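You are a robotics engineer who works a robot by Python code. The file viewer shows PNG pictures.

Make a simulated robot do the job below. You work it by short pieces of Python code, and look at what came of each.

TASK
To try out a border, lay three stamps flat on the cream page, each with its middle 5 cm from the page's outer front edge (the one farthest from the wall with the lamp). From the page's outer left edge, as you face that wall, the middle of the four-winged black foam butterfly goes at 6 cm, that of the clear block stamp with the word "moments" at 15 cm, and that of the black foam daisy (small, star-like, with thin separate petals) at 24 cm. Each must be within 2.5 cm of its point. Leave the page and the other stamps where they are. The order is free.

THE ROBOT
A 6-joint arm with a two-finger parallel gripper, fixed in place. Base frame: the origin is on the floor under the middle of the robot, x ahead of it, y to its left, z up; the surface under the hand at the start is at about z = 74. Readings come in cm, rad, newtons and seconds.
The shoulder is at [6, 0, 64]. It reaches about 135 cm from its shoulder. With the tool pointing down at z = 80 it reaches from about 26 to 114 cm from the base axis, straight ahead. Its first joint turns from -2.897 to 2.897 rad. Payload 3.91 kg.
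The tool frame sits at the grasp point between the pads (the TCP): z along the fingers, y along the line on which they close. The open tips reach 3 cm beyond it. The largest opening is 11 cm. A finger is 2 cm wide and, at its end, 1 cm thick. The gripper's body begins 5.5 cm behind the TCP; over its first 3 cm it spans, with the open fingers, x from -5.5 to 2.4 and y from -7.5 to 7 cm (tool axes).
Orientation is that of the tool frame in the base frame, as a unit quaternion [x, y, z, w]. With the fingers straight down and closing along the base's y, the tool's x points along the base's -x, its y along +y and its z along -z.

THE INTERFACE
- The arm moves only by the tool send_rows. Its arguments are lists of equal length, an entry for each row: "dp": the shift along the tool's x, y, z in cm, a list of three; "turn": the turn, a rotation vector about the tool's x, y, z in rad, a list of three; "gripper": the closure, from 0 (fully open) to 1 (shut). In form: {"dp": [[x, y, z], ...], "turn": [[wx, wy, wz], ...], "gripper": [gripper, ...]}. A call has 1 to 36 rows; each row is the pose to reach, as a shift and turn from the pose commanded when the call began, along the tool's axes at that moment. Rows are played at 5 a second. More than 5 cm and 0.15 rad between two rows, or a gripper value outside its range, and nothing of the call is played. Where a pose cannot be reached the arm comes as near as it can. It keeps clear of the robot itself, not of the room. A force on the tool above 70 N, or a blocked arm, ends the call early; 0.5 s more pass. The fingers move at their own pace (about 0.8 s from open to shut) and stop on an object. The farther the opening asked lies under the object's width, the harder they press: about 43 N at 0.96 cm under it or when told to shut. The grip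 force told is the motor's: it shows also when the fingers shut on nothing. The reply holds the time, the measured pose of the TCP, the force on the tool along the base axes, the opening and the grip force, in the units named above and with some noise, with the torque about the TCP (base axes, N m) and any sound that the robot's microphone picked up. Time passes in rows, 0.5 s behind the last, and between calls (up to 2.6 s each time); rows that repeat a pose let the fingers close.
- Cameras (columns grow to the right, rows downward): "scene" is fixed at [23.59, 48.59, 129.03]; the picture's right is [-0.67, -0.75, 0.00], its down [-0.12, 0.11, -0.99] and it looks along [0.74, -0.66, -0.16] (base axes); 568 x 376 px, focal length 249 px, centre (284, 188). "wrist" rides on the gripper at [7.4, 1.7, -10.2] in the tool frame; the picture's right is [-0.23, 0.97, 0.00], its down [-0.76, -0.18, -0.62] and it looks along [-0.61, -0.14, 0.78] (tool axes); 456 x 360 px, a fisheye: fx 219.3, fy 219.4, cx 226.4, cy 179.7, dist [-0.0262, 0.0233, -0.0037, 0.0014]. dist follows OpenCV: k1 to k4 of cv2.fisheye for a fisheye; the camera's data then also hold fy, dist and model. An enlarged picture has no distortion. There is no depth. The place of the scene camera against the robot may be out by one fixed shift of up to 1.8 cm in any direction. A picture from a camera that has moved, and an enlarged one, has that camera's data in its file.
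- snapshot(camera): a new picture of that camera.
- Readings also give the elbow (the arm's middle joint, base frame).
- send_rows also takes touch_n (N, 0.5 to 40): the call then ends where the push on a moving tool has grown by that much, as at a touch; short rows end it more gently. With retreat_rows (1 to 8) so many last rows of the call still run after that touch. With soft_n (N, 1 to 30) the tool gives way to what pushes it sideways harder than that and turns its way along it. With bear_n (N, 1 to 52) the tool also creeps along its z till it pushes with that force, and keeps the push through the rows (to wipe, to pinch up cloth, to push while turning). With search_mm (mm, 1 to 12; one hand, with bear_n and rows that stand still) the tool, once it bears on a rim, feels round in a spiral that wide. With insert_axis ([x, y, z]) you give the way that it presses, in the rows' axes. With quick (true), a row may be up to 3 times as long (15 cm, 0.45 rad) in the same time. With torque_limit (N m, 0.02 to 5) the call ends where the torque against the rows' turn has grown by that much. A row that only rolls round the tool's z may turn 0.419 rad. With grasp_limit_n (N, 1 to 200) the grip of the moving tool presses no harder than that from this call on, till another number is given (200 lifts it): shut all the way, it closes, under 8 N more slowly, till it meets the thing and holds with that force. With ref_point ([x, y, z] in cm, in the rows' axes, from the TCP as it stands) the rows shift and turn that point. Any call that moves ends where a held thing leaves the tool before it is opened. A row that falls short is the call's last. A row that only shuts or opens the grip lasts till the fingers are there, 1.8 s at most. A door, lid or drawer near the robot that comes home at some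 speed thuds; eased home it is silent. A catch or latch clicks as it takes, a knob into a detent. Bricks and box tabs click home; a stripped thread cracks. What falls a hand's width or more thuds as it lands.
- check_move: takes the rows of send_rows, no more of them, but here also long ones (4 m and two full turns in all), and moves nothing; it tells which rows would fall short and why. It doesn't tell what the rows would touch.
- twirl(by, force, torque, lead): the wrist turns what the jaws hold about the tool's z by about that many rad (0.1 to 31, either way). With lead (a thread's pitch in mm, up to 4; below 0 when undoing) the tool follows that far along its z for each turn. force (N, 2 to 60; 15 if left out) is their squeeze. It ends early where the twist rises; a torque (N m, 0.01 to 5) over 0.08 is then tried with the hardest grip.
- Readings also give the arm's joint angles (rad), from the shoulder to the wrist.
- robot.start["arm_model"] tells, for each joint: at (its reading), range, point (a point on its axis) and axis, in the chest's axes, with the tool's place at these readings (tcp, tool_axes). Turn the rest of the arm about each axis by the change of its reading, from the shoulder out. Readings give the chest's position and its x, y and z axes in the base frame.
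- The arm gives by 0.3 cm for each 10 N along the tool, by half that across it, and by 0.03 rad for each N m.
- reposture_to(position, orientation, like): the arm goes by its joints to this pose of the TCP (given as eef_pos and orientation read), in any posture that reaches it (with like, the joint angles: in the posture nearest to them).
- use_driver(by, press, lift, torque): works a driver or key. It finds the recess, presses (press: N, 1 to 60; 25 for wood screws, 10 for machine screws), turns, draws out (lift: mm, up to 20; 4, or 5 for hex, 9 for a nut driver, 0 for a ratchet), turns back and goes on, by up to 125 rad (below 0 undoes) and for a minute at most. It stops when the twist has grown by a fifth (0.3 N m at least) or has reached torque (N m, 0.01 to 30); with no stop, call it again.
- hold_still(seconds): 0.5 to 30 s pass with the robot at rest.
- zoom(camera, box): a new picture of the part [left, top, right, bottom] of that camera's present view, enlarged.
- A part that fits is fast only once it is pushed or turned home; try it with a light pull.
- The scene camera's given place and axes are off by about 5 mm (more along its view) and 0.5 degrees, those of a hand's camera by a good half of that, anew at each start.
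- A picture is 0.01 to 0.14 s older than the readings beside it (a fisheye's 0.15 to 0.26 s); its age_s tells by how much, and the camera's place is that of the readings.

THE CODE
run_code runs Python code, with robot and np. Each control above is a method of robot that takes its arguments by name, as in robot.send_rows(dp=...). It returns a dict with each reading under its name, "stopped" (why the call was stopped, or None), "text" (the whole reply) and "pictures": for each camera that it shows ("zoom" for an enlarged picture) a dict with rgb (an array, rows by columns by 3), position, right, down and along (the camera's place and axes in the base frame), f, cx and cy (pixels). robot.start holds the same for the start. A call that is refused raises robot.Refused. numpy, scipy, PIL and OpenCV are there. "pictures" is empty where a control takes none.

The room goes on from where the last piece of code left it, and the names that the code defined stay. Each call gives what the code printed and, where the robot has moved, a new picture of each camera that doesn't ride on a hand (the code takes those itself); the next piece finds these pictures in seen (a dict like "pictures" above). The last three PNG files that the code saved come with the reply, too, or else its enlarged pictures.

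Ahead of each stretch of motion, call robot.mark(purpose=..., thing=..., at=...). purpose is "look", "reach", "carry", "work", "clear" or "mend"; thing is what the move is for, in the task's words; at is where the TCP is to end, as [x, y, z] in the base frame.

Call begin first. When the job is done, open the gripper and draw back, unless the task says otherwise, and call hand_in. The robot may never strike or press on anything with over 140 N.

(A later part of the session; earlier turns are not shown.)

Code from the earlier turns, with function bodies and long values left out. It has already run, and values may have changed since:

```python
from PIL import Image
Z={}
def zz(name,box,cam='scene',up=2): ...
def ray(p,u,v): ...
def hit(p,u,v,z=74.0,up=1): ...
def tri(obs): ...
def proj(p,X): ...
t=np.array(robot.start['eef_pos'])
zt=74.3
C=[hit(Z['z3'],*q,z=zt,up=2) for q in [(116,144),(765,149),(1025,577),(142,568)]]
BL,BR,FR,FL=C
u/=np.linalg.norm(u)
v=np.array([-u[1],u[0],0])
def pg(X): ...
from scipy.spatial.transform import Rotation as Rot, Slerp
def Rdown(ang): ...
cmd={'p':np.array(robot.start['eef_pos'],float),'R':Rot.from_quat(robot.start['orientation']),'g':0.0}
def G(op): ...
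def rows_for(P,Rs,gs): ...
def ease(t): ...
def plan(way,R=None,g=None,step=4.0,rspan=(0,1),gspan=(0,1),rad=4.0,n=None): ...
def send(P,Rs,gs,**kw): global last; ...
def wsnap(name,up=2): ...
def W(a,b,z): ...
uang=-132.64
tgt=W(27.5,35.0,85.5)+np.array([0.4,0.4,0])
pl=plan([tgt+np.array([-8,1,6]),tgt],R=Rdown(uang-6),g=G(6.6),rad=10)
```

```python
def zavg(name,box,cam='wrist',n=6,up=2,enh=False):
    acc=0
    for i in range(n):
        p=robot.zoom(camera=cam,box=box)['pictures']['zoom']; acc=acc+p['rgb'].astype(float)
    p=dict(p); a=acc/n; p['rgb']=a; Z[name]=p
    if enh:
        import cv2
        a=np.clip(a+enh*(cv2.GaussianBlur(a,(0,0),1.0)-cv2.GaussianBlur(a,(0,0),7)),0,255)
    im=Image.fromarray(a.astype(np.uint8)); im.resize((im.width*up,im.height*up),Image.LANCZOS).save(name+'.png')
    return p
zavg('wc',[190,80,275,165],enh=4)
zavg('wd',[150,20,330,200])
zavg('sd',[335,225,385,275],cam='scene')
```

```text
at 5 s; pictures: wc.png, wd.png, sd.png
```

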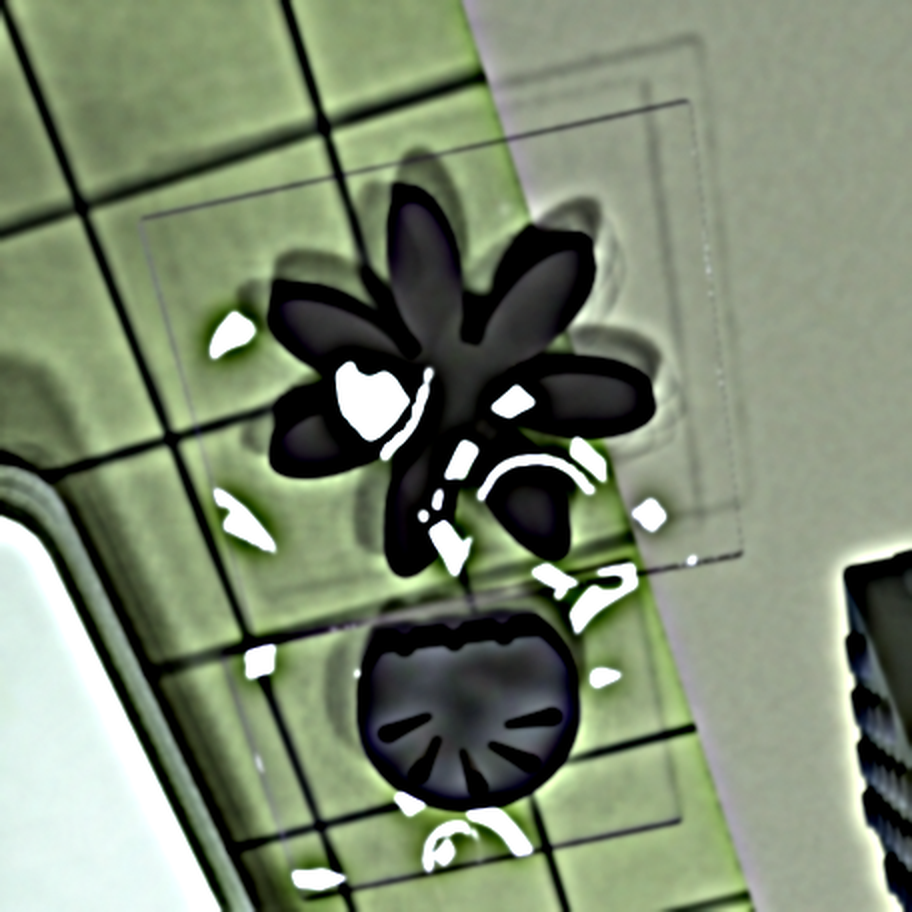

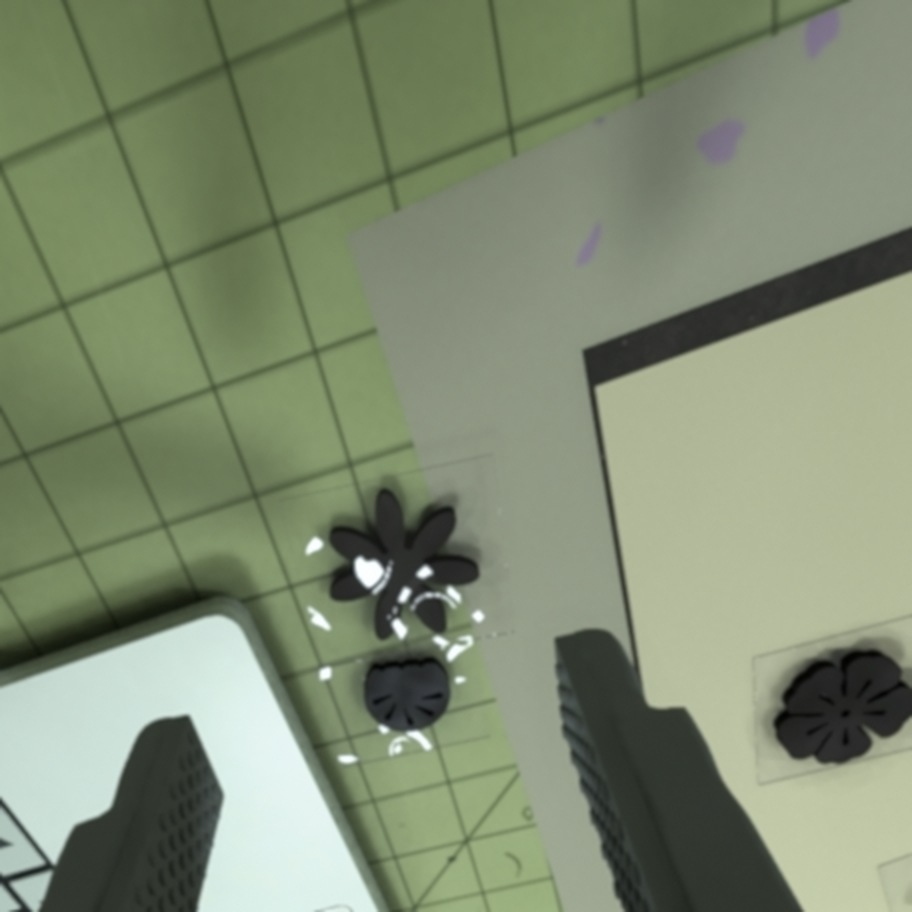

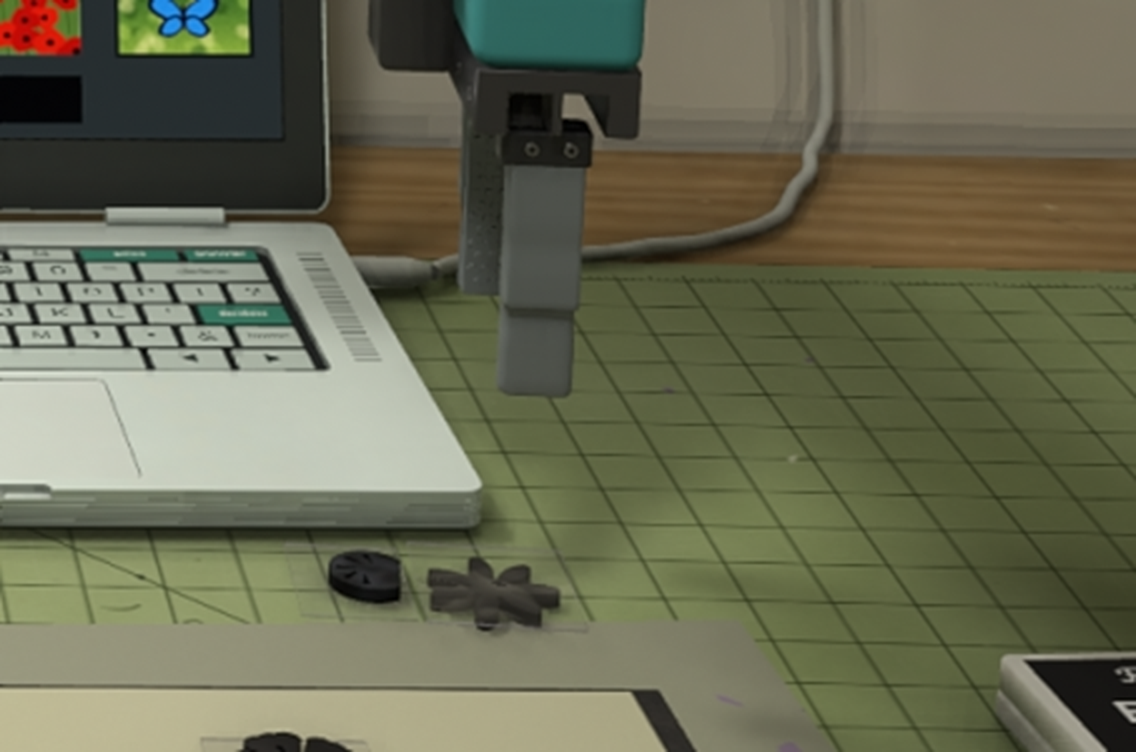

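```python
gp={(0,0):(111,117),(1,0):(228,65),(2,0):(351,13),(0,1):(167,266),(1,1):(276,224),(2,1):(391,180),(3,1):(511,132),(-1,1):(64,305),(-1,2):(118,422),(0,2):(213,388),(1,2):(316,352),(-1,3):(167,525),(0,3):(256,495),(1,3):(351,464),(-2,3):(81,552),(-2,2):(26,454)}
for z_ in (74,74.3,74.6):
    A=[];B=[]
    for k,q in gp.items():
        A.append([k[0],k[1],1]);B.append(hit(Z['wd'],*q,z=z_,up=2)[:2])
    M,res,_,_=np.linalg.lstsq(np.array(A,float),np.array(B),rcond=None)
    print(z_,np.linalg.norm(M[0]).round(3),np.linalg.norm(M[1]).round(3),res,np.degrees(np.arctan2(-M[1,1],-M[1,0])))
print('page BR',tri([(Z['wd'],583,350,2),(Z['w1'],29,628,2)]),pg(hit(Z['wd'],583,350,z=74.3,up=2)))
for z_ in (74.8,75.1):
    Q=[hit(Z['wc'],*q,z=z_,up=2) for q in [(142,217),(689,100),(742,553),(245,648)]]
    print([pg(q) for q in Q],np.mean(Q,0),pg(np.mean(Q,0)))
print('laptop top',[pg(hit(Z['wb'],*q,z=76.0,up=2)) for q in [(262,385),(460,830)]])
print('laptop outer',[pg(hit(Z['wb'],*q,z=z_,up=2)) for q in [(275,365),(497,855)] for z_ in (74.5,75,75.6)])
print('tcp',pg(np.array(last['eef_pos'])))
Rm=Rot.from_quat(last['orientation']);T=np.array(last['eef_pos'])
for q in [(1,3.3,3),(-1,3.3,3),(1,-3.3,3),(-1,-3.3,3)]:
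    print(q,proj(Z['wb'],T+Rm.apply(q))*2+.5)
for q in [(1,4.1,3),(-1,4.1,3),(1,-3.3,3),(-1,-3.3,3)]:
    print(q,proj(Z['sd'],T+Rm.apply(q))*2+.5)
```

```text
74 2.564 2.579 [0.01 0.01] -134.89323646788665
74.3 2.529 2.544 [0.01 0.01] -134.89323646788648
74.6 2.494 2.509 [0.01 0.01] -134.89323646788634
page BR (array([ 76.79, -46.19,  74.42]), [0.01, 0.01]) [29.64 29.41 74.3 ]
[array([29.02, 37.25, 74.8 ]), array([28.28, 31.94, 74.8 ]), array([23.62, 32.55, 74.8 ]), array([24.36, 38.04, 74.8 ])] [ 83.11 -47.45  74.8 ] [26.32 34.94 74.8 ]
[array([29.09, 37.18, 75.1 ]), array([28.36, 31.95, 75.1 ]), array([23.77, 32.55, 75.1 ]), array([24.5 , 37.96, 75.1 ])] [ 83.01 -47.51  75.1 ] [26.43 34.91 75.1 ]
laptop top [array([26.48, 39.21, 76.  ]), array([12.65, 39.69, 76.  ])]
laptop outer [array([26.22, 39.23, 74.5 ]), array([26.41, 39.08, 75.  ]), array([26.63, 38.9 , 75.6 ]), array([ 9.6, 39.5, 74.5]), array([10.17, 39.35, 75.  ]), array([10.86, 39.16, 75.6 ])]
tcp [27.02 35.12 85.6 ]
(1, 3.3, 3) [681.59 347.57]
(-1, 3.3, 3) [694.03 477.64]
(1, -3.3, 3) [205.17 450.28]
(-1, -3.3, 3) [252.66 565.04]
(1, 4.1, 3) [549.42 415.12]
(-1, 4.1, 3) [479.89 412.07]
(1, -3.3, 3) [509.44 317.79]
(-1, -3.3, 3) [444.26 315.14]
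at 5 s; pictures: none, as the robot has not moved
```

```python
from scipy.optimize import least_squares
S0=robot.start; poseA=(np.array(S0['eef_pos']),Rot.from_quat(S0['orientation'])); poseB=(np.array(last['eef_pos']),Rot.from_quat(last['orientation']))
def corr(p,pose,x):
    q=dict(p); T,Rm=pose
    dR=Rm*Rot.from_rotvec(x[3:6])*Rm.inv()
    q['position']=p['position']+Rm.apply(x[:3])
    for k in ('right','down','along'): q[k]=dR.apply(p[k])
    return q
obs=[('w2',poseA,(1,-5.5),(438,355)),('w2',poseA,(-1,-5.5),(484,437)),('w1',poseA,(1,5.5),(222,342)),('w1',poseA,(-1,5.5),(224,415)),
     ('wb',poseB,(1,-3.3),(190,490)),('wb',poseB,(-1,-3.3),(234,597)),('wb',poseB,(1,3.3),(667,390))]
def f(x):
    r=[]
    for n,po,(a,b),px in obs:
        q=corr(Z[n],po,x); r+=list((proj(q,po[0]+po[1].apply([a*x[6],b,x[7]]))*2+.5-px)/3)
    return np.r_[r,x[:3]/0.3,x[3:6]/0.005,(x[6]-0.95)/0.1,(x[7]-3)/0.15]
s=least_squares(f,[0,0,0,0,0,0,1,3]); np.set_printoptions(precision=3); print(s.x,s.fun); X=s.x
np.set_printoptions(precision=2)
wd=corr(Z['wd'],poseB,X);wc=corr(Z['wc'],poseB,X);wb=corr(Z['wb'],poseB,X)
for z_ in (73.7,74,74.3):
    A=[];B=[]
    for k,q in gp.items():
        A.append([k[0],k[1],1]);B.append(hit(wd,*q,z=z_,up=2)[:2])
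    M,res,_,_=np.linalg.lstsq(np.array(A,float),np.array(B),rcond=None)
    print(z_,np.linalg.norm(M[0]).round(3),np.linalg.norm(M[1]).round(3))
w1=corr(Z['w1'],poseA,X)
print('page BR',tri([(wd,583,350,2),(w1,29,628,2)]))
for z_ in (74.6,74.9):
    Q=[hit(wc,*q,z=z_,up=2) for q in [(142,217),(689,100),(742,553),(245,648)]]
    print([pg(q) for q in Q],np.mean(Q,0),pg(np.mean(Q,0)))
print('laptop outer',[pg(hit(wb,*q,z=z_,up=2)) for q in [(275,365),(497,855)] for z_ in (74.5,75.6)])
for z_ in (74,74.2):
    print([pg(hit(w1,*q,z=z_,up=2)) for q in [(629,526),(319,312),(29,628)]])
```

```text
[ 0.339  0.286  0.241  0.003  0.002 -0.     0.941  2.94 ] [-2.11  -0.548 -1.817  0.78  -0.987 -0.686 -1.474 -0.767  1.791  0.219
  2.242 -0.341  0.797  0.582  1.128  0.954  0.804  0.526  0.394 -0.032
 -0.094 -0.402]
73.7 2.573 2.587
74 2.538 2.552
74.3 2.503 2.517
page BR (array([ 76.39, -46.11,  74.04]), [0.12, 0.12])
[array([29.38, 36.97, 74.6 ]), array([28.65, 31.67, 74.6 ]), array([24.01, 32.28, 74.6 ]), array([24.74, 37.75, 74.6 ])] [ 82.65 -47.54  74.6 ] [26.69 34.67 74.6 ]
[array([29.46, 36.9 , 74.9 ]), array([28.73, 31.68, 74.9 ]), array([24.16, 32.28, 74.9 ]), array([24.88, 37.68, 74.9 ])] [ 82.56 -47.6   74.9 ] [26.81 34.64 74.9 ]
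laptop outer [array([26.67, 38.89, 74.5 ]), array([27.07, 38.56, 75.6 ]), array([10.27, 39.14, 74.5 ]), array([11.52, 38.8 , 75.6 ])]
[array([-0.36, -0.17, 74.  ]), array([29.69, -0.34, 74.  ]), array([29.73, 29.12, 74.  ])]
[array([-0.05, -0.18, 74.2 ]), array([29.82, -0.35, 74.2 ]), array([29.86, 28.93, 74.2 ])]
at 5 s; pictures: none, as the robot has not moved
```

```python
Q=[hit(wc,*q,z=74.7,up=2) for q in [(142,217),(689,100),(742,553),(245,648)]]
Dc=np.mean(Q,0); e=(Q[0]-Q[3])+(Q[1]-Q[2]); dang=np.degrees(np.arctan2(e[1],e[0])); print(dang,dang-uang)
Rd=Rdown(dang); 
gd=Dc+Rd.apply([0.7,0.05,0]); gd[2]=79.7
robot.mark(purpose='reach',thing='black foam daisy',at=[gd[0],gd[1],77.2])
send(*plan([gd],R=Rd,g=G(6.1),step=2.0,gspan=(0,0.2)))
def pose(): return (np.array(last['eef_pos']),Rot.from_quat(last['orientation']))
zavg('we',[150,70,310,230],enh=2.5)
zavg('se',[335,235,385,275],cam='scene')
```

```text
-141.1825943331136 -8.542594333113612
time: 6.1
eef_pos: [82.08, -47.96, 79.87]
orientation: [-0.333, 0.943, -0.001, -0.002]
wrist_force: [0.3, -0.3, -0.2]
ft_torque: [-0.01, 0.0, 0.02]
opening: 6.1
grasp_force: 0.0
joint angles: [0.562, 0.564, 0.0, 1.288, -0.003, 1.286, -1.241]
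elbow: [35.85, -19.11, 111.53]
joints allow a turn about the tool's z of: [4.189, -1.745]
chest position: [6.33, -0.08, 63.95]
chest axes: [[1.0, 0.0, -0.0049], [0.0, 1.0, 0.0025], [0.0049, -0.0025, 1.0]]
cmd [ 82.04 -47.96  79.7 ]
at 6 s; pictures: scene, we.png, se.png
```

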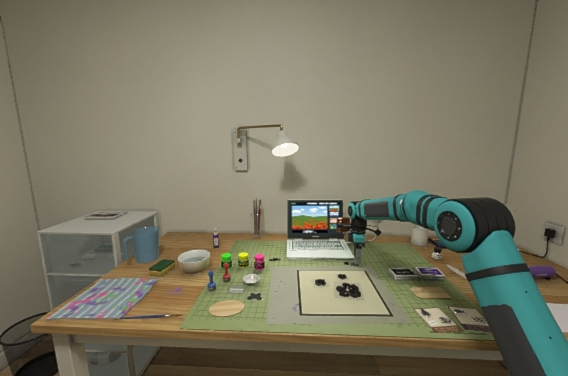

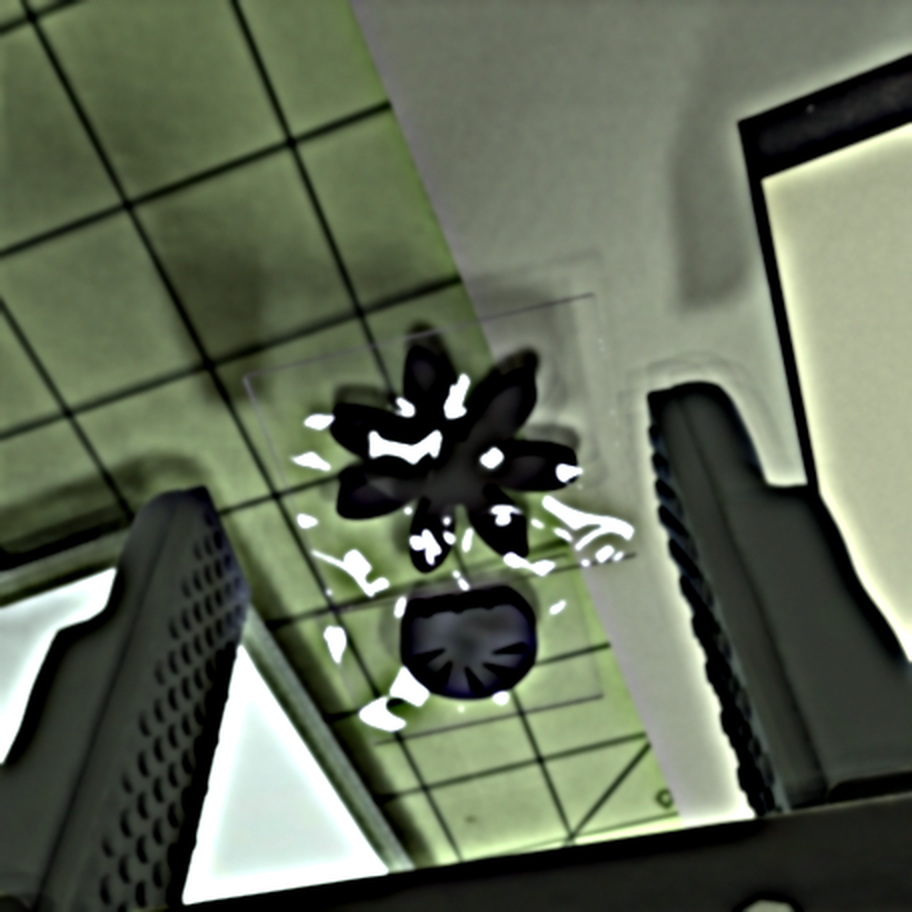

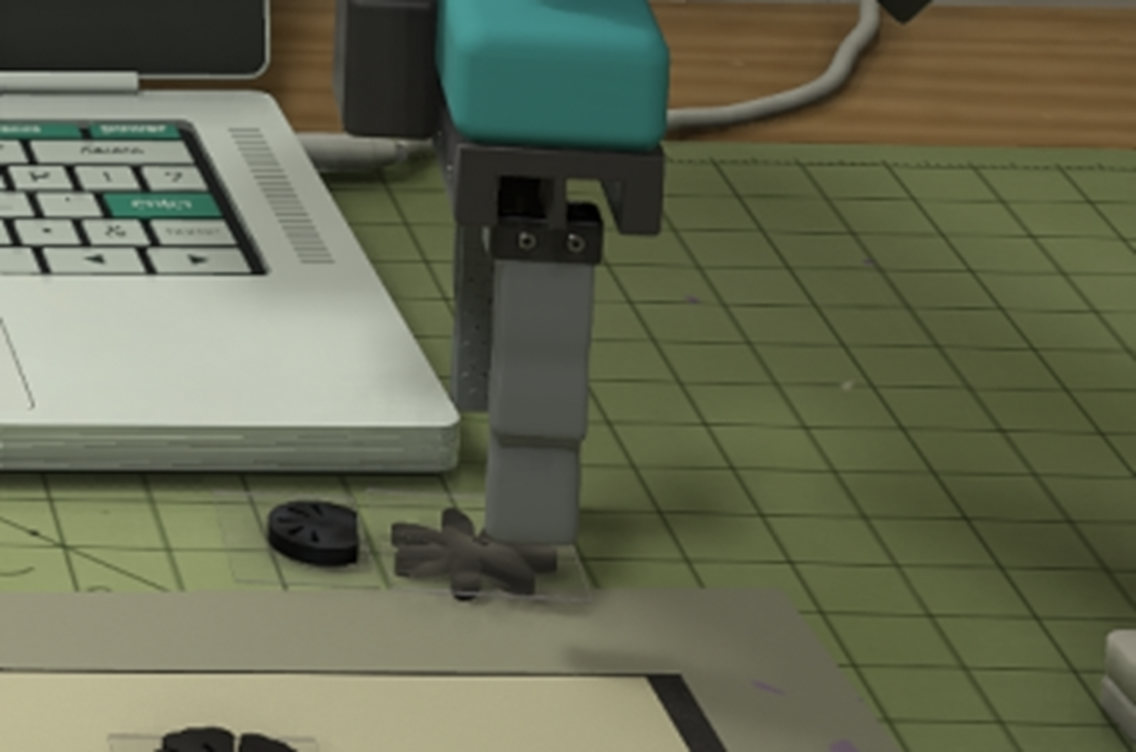

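```python
poseC=pose(); we=corr(Z['we'],poseC,X)
def tl(P,po): return po[1].inv().apply(P-po[0])
for a,b in zip([(142,217),(689,100),(742,553)],[(245,376),(593,294),(636,555)]):
    x,r=tri([(wc,*a,2),(we,*b,2)]); print(x,r,tl(hit(we,*b,z=74.7,up=2),poseC))
print('grid',tri([(wd,256,495,2),(we,210,367,2)]),tri([(wd,583,350,2),(we,738,123,2)]))
print('laptop',[tl(hit(we,*q,z=74.3,up=2),poseC) for q in [(250,605),(330,718),(412,866),(0,570),(120,533)]])
print('tips',[tl(hit(we,*q,z=poseC[0][2]-2.94,up=2),poseC) for q in [(206,487),(250,595),(647,394),(150,500),(725,385)]])
```

```text
[ 82.4  -51.01  75.  ] [0.07, 0.07] [ 1.47 -2.61  5.18]
[ 78.97 -47.11  75.49] [0.04, 0.04] [1.54 2.7  5.18]
[ 82.5  -44.13  75.2 ] [0.04, 0.04] [-3.12  2.79  5.15]
grid (array([ 82.71, -51.54,  74.55]), [0.09, 0.09]) (array([ 76.31, -46.59,  75.51]), [0.01, 0.01])
laptop [array([-2.92, -4.11,  5.56]), array([-5.91, -3.48,  5.55]), array([-10.61,  -2.97,   5.52]), array([-1.2 , -8.16,  5.57]), array([-0.95, -5.78,  5.57])]
tips [array([ 0.95, -3.04,  2.95]), array([-0.95, -3.05,  2.94]), array([0.97, 3.07, 2.94]), array([ 0.92, -3.88,  2.95]), array([0.86, 4.07, 2.94])]
at 6 s; pictures: none, as the robot has not moved
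```

```python
p0=cmd['p'].copy(); sh=Rd.apply([-0.15,0.03,0])
zs=[79.3,78.8,78.3,77.9,77.6,77.4,77.25,77.1,76.95,76.8,76.65,76.8]
P=[np.r_[(p0+sh*min(1,(i+1)/2))[:2],z_] for i,z_ in enumerate(zs)]
r=send(P,[Rd]*len(P),[cmd['g']]*len(P),touch_n=2.5,retreat_rows=1)
print(r['stopped'])
zavg('wf',[150,70,310,230],enh=2.5)
zavg('sf',[335,245,375,275],cam='scene')
```

```text
time: 9.1
eef_pos: [82.14, -47.98, 77.45]
orientation: [-0.333, 0.943, 0.0, -0.003]
wrist_force: [-0.2, 0.0, 0.1]
ft_torque: [0.01, 0.0, 0.01]
opening: 6.1
grasp_force: 0.0
joint angles: [0.562, 0.572, 0.0, 1.316, -0.003, 1.25, -1.239]
elbow: [36.73, -19.29, 111.29]
joints allow a turn about the tool's z of: [4.189, -1.745]
a touch in row 10; it went on from row 12
chest position: [6.33, -0.08, 63.95]
chest axes: [[1.0, 0.0, -0.0049], [0.0, 1.0, 0.0025], [0.0049, -0.0025, 1.0]]
cmd [ 82.14 -47.84  76.8 ]
None
at 9 s; pictures: scene, wf.png, sf.png
```

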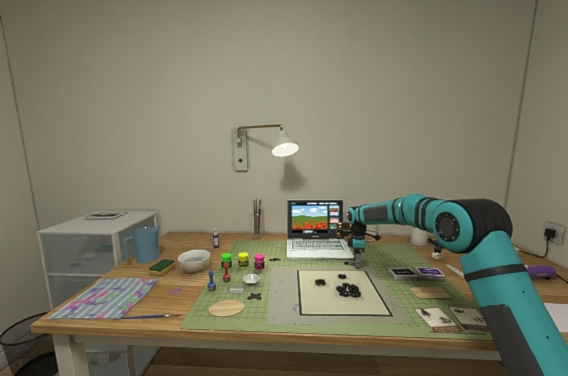

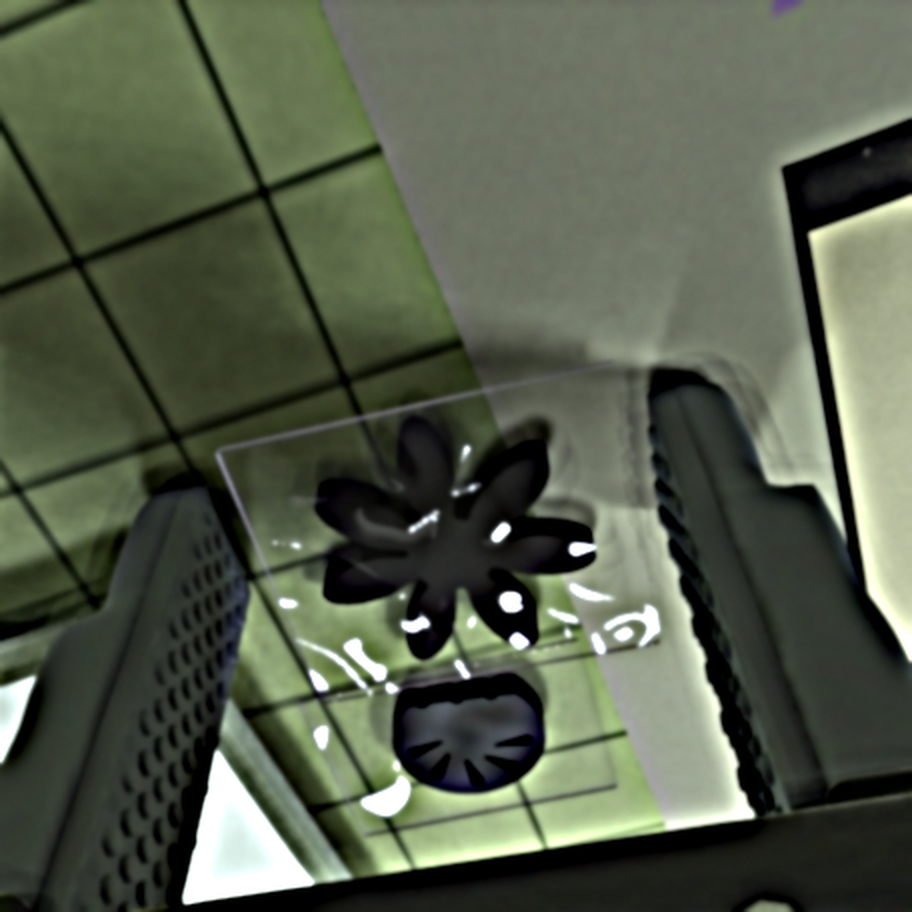

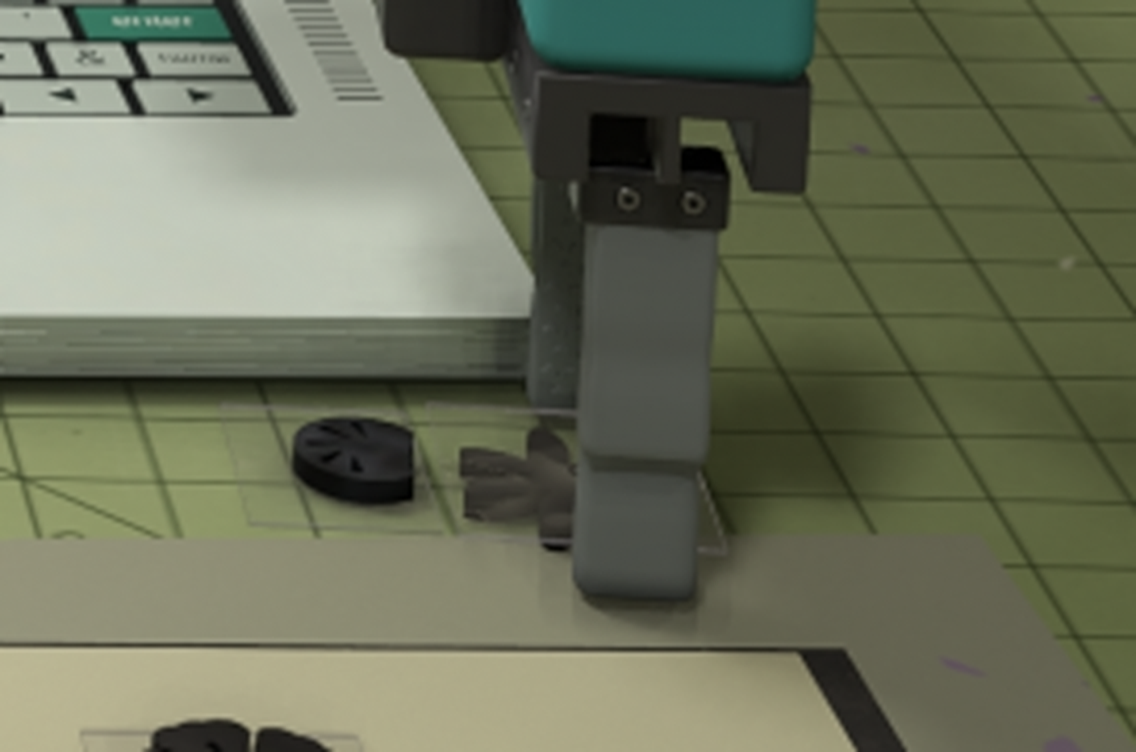

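```python
cmd['p']=np.array(last['eef_pos'])+np.array([0,0.05,-0.12])
P=[cmd['p']+np.array([0,0,-0.07])]*5
r=send(P,[Rd]*5,[G(4.4)]*5,grasp_limit_n=10)
zavg('wg',[150,70,310,230],enh=2.5)
zavg('sg',[335,245,375,275],cam='scene')
```

```text
time: 10.6
eef_pos: [82.11, -47.97, 77.42]
orientation: [-0.334, 0.943, 0.001, -0.003]
wrist_force: [0.4, 0.0, 0.2]
mean force: [0.07, -0.26, 0.14]
ft_torque: [-0.02, 0.0, 0.04]
opening: 5.36
grasp_force: 7.3
joint angles: [0.562, 0.574, 0.0, 1.314, -0.003, 1.253, -1.241]
elbow: [36.73, -19.29, 111.29]
joints allow a turn about the tool's z of: [4.189, -1.745]
chest position: [6.33, -0.08, 63.95]
chest axes: [[1.0, 0.0, -0.0049], [0.0, 1.0, 0.0025], [0.0049, -0.0025, 1.0]]
cmd [ 82.14 -47.93  77.26]
at 11 s; pictures: scene, wg.png, sg.png
```

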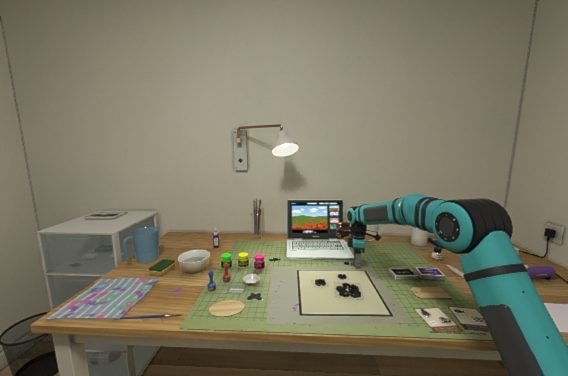

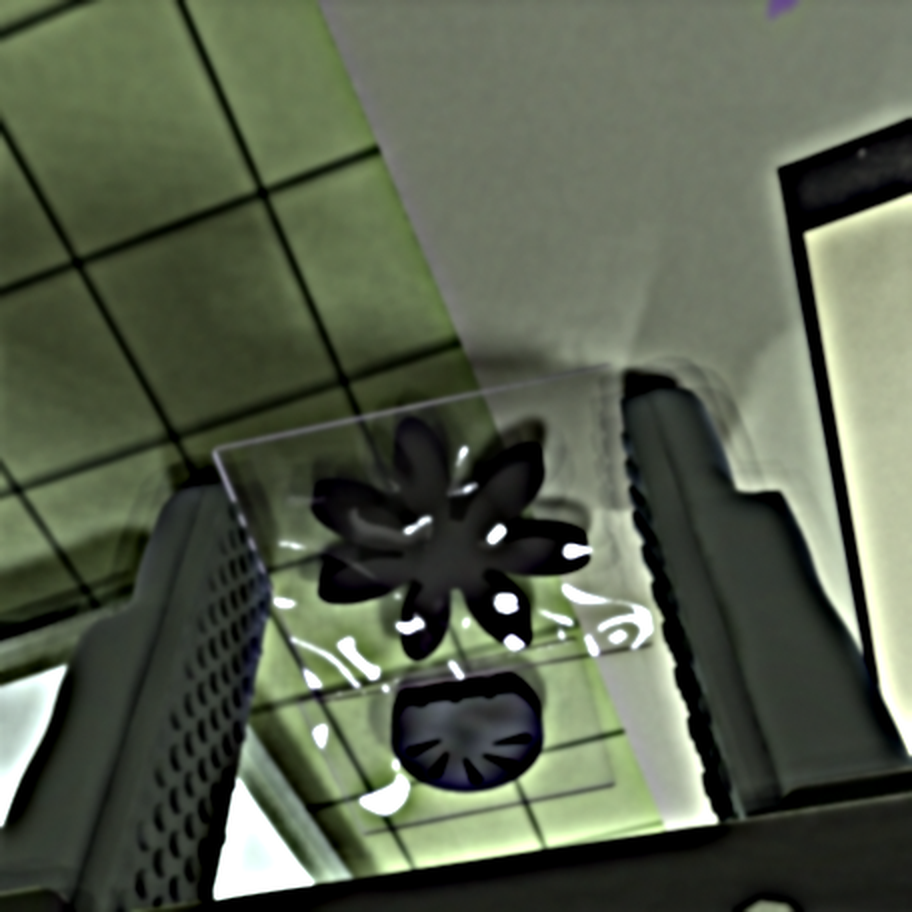

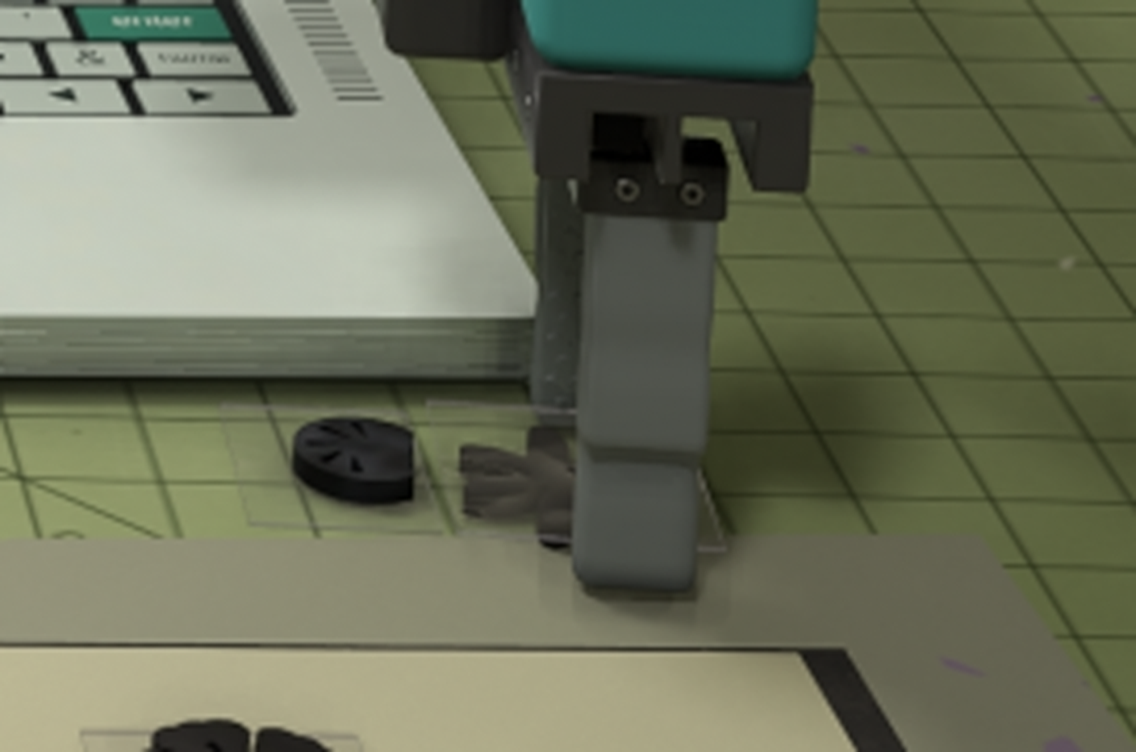

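```python
off=np.array([-0.65,0,0])
tg=W(23.8,4.75,79.3)-Rd.apply(off)
p0=cmd['p'].copy()
robot.mark(purpose='carry',thing='black foam daisy',at=[tg[0],tg[1],77.4])
send(*plan([np.r_[p0[:2],83.0],np.r_[tg[:2],83.0],tg],step=3.2,rad=3.0))
wsnap('wh'); zavg('wi',[120,40,350,250],enh=1.5)
zavg('si',[285,255,405,335],cam='scene')
```

```text
time: 14.8
eef_pos: [61.93, -25.48, 79.46]
orientation: [-0.334, 0.943, 0.001, -0.003]
wrist_force: [0.3, -0.4, 0.0]
ft_torque: [-0.04, -0.01, 0.0]
opening: 5.36
grasp_force: 7.2
joint angles: [0.428, 0.108, 0.0, 1.96, -0.002, 1.075, -1.105]
elbow: [15.93, -4.74, 122.43]
joints allow a turn about the tool's z of: [4.014, -1.92]
chest position: [6.17, -0.12, 63.93]
chest axes: [[1.0, 0.0, -0.0032], [0.0, 1.0, 0.001], [0.0032, -0.001, 1.0]]
cmd [ 62.1  -25.55  79.3 ]
at 15 s; pictures: scene, wh.png, wi.png, si.png
```

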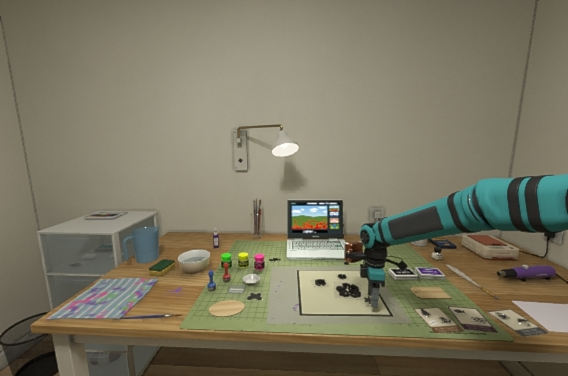

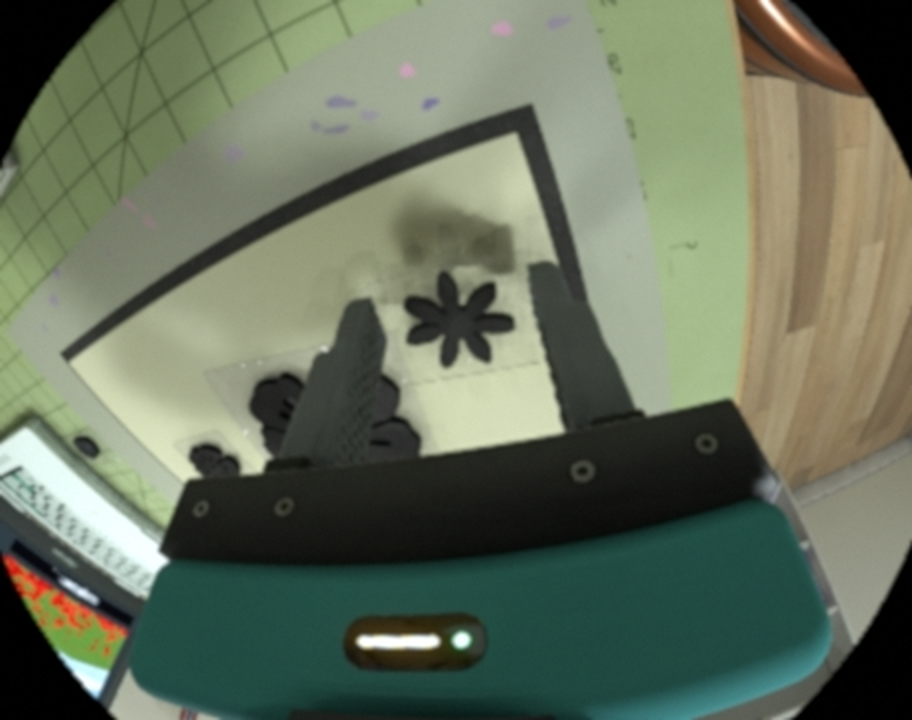

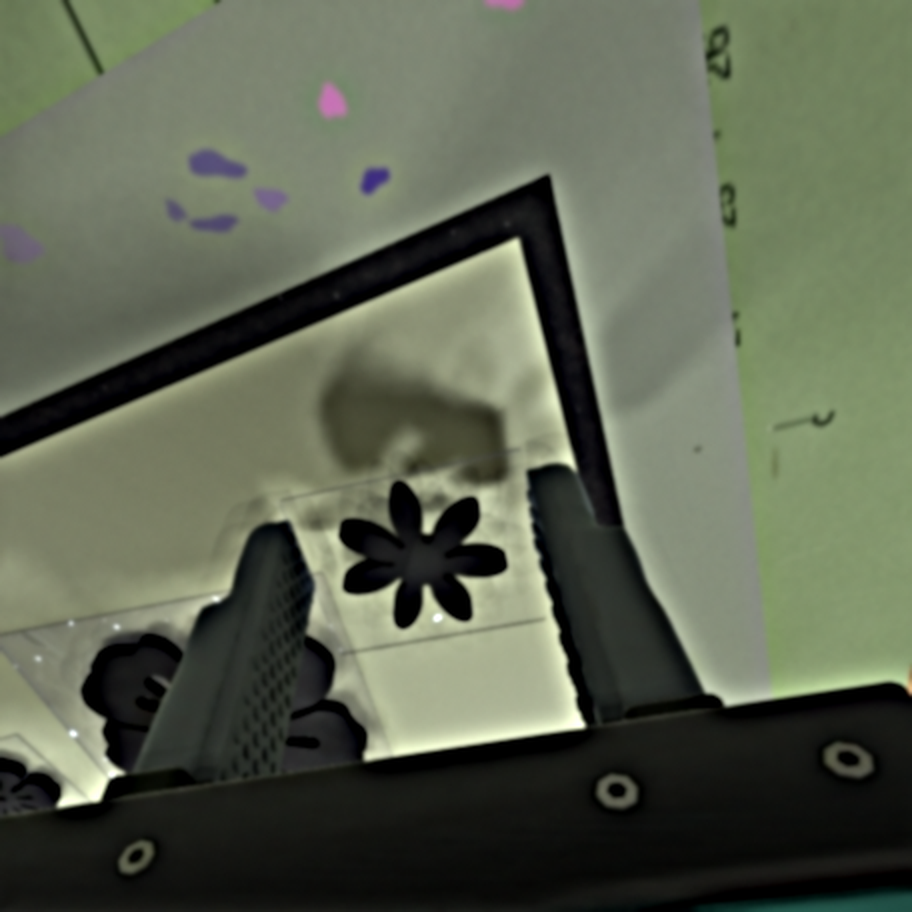

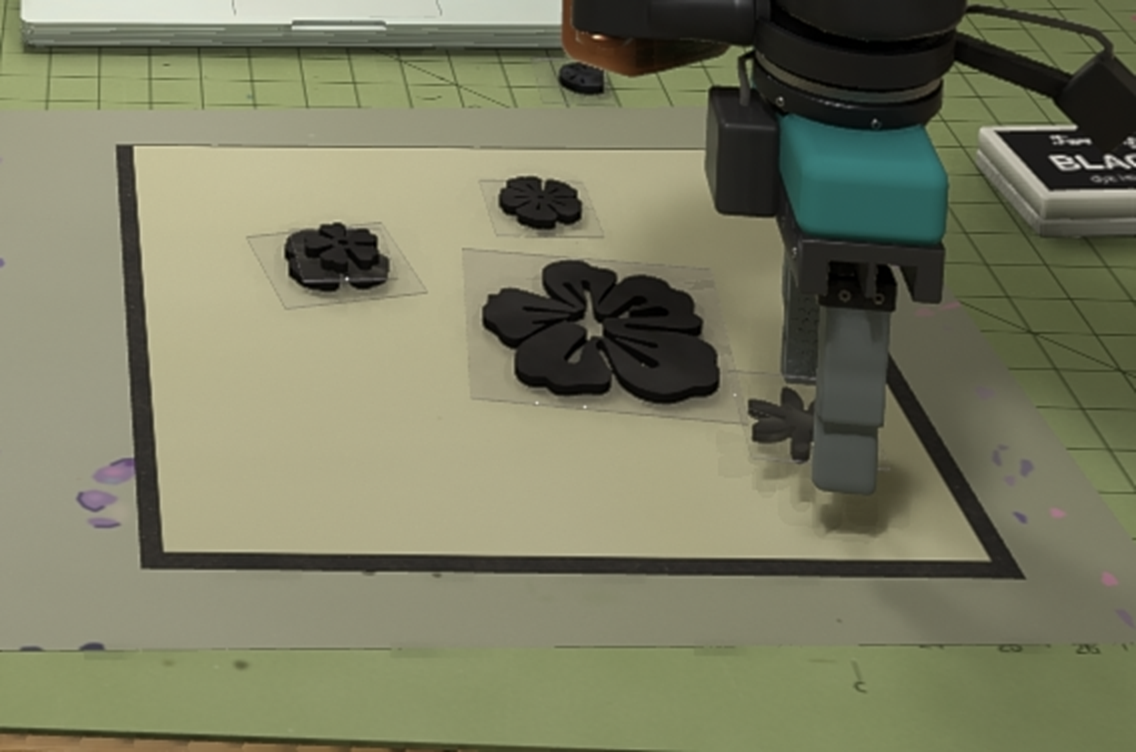

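```python
poseD=pose(); wi=corr(Z['wi'],poseD,X); wh=corr(Z['wh'],poseD,X)
print('FR',tri([(wi,550,174,2),(w1,319,312,2)]),'BR',tri([(wh,61,355,2),(wd,583,350,2)]))
for z_ in (74.1,74.4):
    print(z_,'FR',pg(hit(wi,550,174,z=z_,up=2)),'front',pg(hit(wi,621,522,z=z_,up=2)),'right',pg(hit(wi,0,418,z=z_,up=2)),'BR',pg(hit(wh,61,355,z=z_,up=2)),'hib',pg(hit(wi,322,572,z=z_,up=2)),pg(hit(wi,392,752,z=z_,up=2)))
dc=hit(wi,423,556,z=poseD[0][2]-2.55,up=2); print('daisy',pg(dc),tl(dc,poseD))
for q in [(1,-3.05,3),(-1,-3.05,3),(-1,-4.05,3)]: print(pg(poseD[0]+poseD[1].apply(q)))
```

```text
FR (array([ 54.89, -25.99,  73.96]), [0.02, 0.02]) BR (array([ 76.43, -46.14,  74.07]), [0.11, 0.11])
74.1 FR [29.67 -0.35 74.1 ] front [21.24 -0.2  74.1 ] right [29.77 13.45 74.1 ] BR [29.78 29.14 74.1 ] hib [22.75  8.14 74.1 ] [14.71  9.31 74.1 ]
74.4 FR [29.71 -0.31 74.4 ] front [21.44 -0.16 74.4 ] right [29.81 13.23 74.4 ] BR [29.81 28.61 74.4 ] hib [22.93  8.01 74.4 ] [15.04  9.16 74.4 ]
daisy [23.91  4.6  76.91] [-0.63 -0.04  2.55]
[25.96  7.34 76.45]
[23.98  7.63 76.44]
[24.12  8.62 76.44]
at 15 s; pictures: none, as the robot has not moved
```

```python
p0=cmd['p'].copy(); sh=-0.1*u+0.1*v
zs=[78.9,78.4,77.95,77.65,77.45,77.3,77.2]
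P=[np.r_[(p0+sh*min(1,(i+1)/3))[:2],z_] for i,z_ in enumerate(zs)]
r=send(P,[Rd]*len(P),[cmd['g']]*len(P),touch_n=2.0)
print(r['stopped'])
zavg('wj',[150,70,310,230],enh=1.5)
zavg('sj',[350,285,400,320],cam='scene')
```

```text
time: 16.6
eef_pos: [62.19, -25.61, 77.61]
orientation: [-0.334, 0.943, 0.001, -0.003]
wrist_force: [-0.5, -0.2, -0.1]
ft_torque: [0.01, 0.01, 0.0]
opening: 5.36
grasp_force: 7.1
joint angles: [0.426, 0.127, 0.0, 1.977, -0.002, 1.038, -1.103]
elbow: [16.66, -4.79, 122.38]
joints allow a turn about the tool's z of: [4.014, -1.92]
chest position: [6.17, -0.12, 63.93]
chest axes: [[1.0, 0.0, -0.0033], [0.0, 1.0, 0.0011], [0.0033, -0.0011, 1.0]]
cmd [ 62.24 -25.54  77.2 ]
None
at 17 s; pictures: scene, wj.png, sj.png
```

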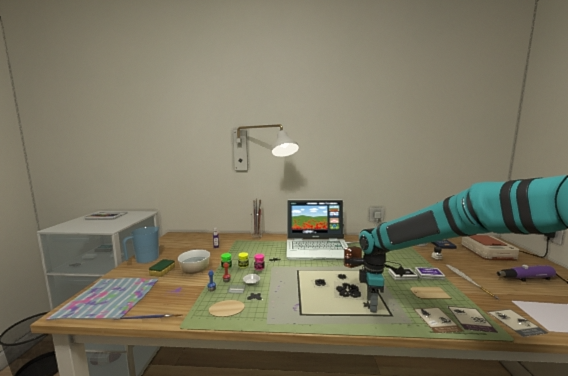

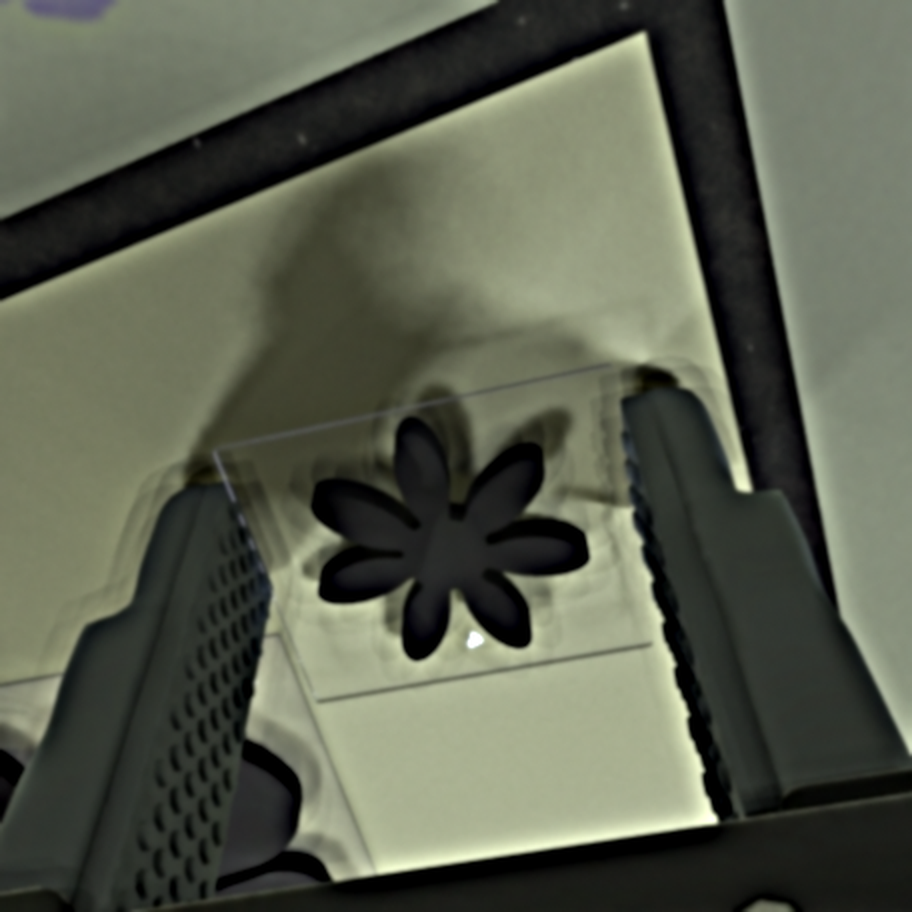

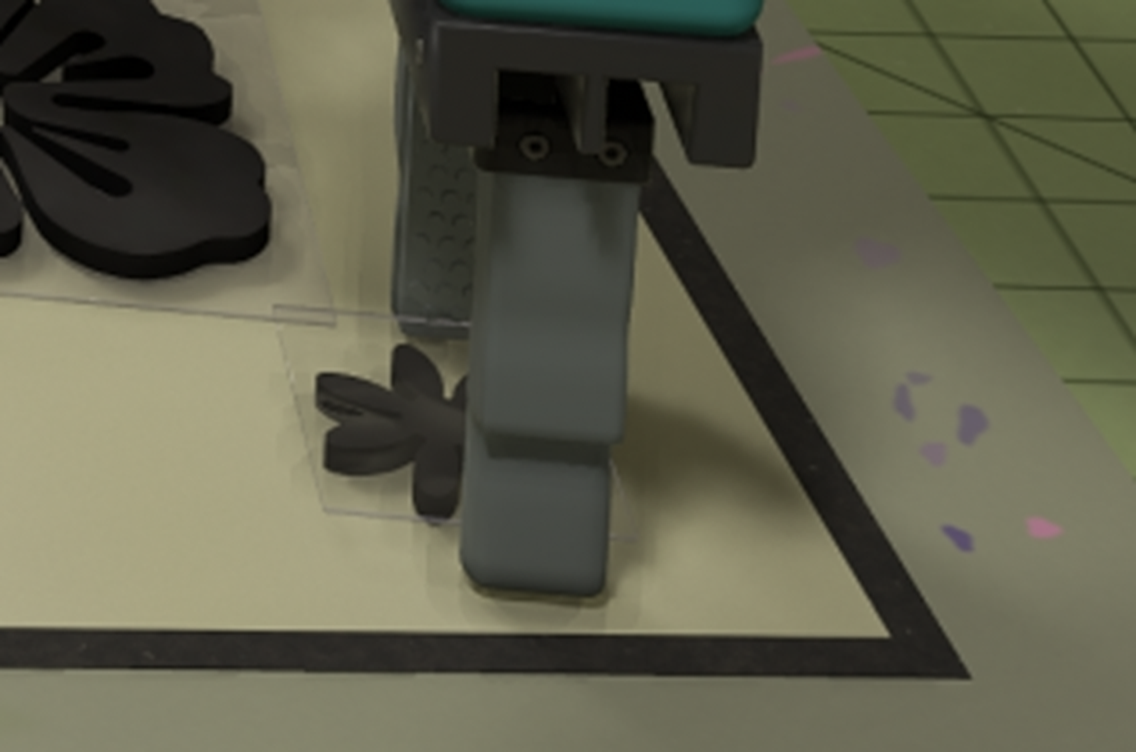

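```python
p0=cmd['p'].copy(); p1=p0+[0,0,-0.17]
robot.mark(purpose='clear',thing='black foam daisy',at=[p0[0],p0[1],80.5])
P=[p1,p1,p1,p1,p1,p1+[0,0,0.5],p1+[0,0,1.8],p1+[0,0,3.4]]
gs=[cmd['g'],cmd['g']]+[G(6.4)]*6
r=send(P,[Rd]*len(P),gs)
Rb=Rdown(uang-2.0)
tb=W(-16.2,9.45,81.5)
robot.mark(purpose='reach',thing='black foam butterfly',at=[tb[0],tb[1],77.4])
p0=cmd['p'].copy()
send(*plan([np.r_[(p0-5*u)[:2],84.5],np.r_[(tb+5*u)[:2],84.5],tb],R=Rb,g=G(6.4),step=4.0,rad=5))
wsnap('wk'); zavg('wl',[140,60,320,240],enh=2.5)
zavg('sl',[285,255,405,335],cam='scene')
```

```text
time: 18.8
eef_pos: [62.16, -25.45, 80.7]
orientation: [-0.334, 0.943, 0.002, -0.002]
wrist_force: [-0.9, -0.5, 0.3]
ft_torque: [0.04, 0.02, 0.0]
opening: 6.35
grasp_force: 0.0
joint angles: [0.424, 0.105, 0.0, 1.944, -0.002, 1.096, -1.103]
elbow: [15.77, -4.43, 122.57]
joints allow a turn about the tool's z of: [4.014, -1.92]
chest position: [6.17, -0.11, 63.93]
chest axes: [[1.0, 0.0, -0.0032], [0.0, 1.0, 0.001], [0.0032, -0.001, 1.0]]
cmd [ 62.24 -25.54  80.43]
time: 23.1
eef_pos: [93.15, 1.4, 81.75]
orientation: [-0.382, 0.924, -0.002, -0.001]
wrist_force: [0.5, 0.1, -0.2]
ft_torque: [0.01, -0.01, -0.02]
opening: 6.35
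grasp_force: 0.1
joint angles: [-0.016, 0.508, 0.0, 1.346, -0.005, 1.283, -0.768]
elbow: [38.73, 0.5, 113.49]
joints allow a turn about the tool's z of: [3.665, -2.094]
chest position: [6.37, 0.01, 63.96]
chest axes: [[1.0, 0.0, -0.0053], [0.0, 1.0, -0.0001], [0.0053, 0.0001, 1.0]]
cmd [93.16  1.1  81.5 ]
at 23 s; pictures: scene, wk.png, wl.png, sl.png
```

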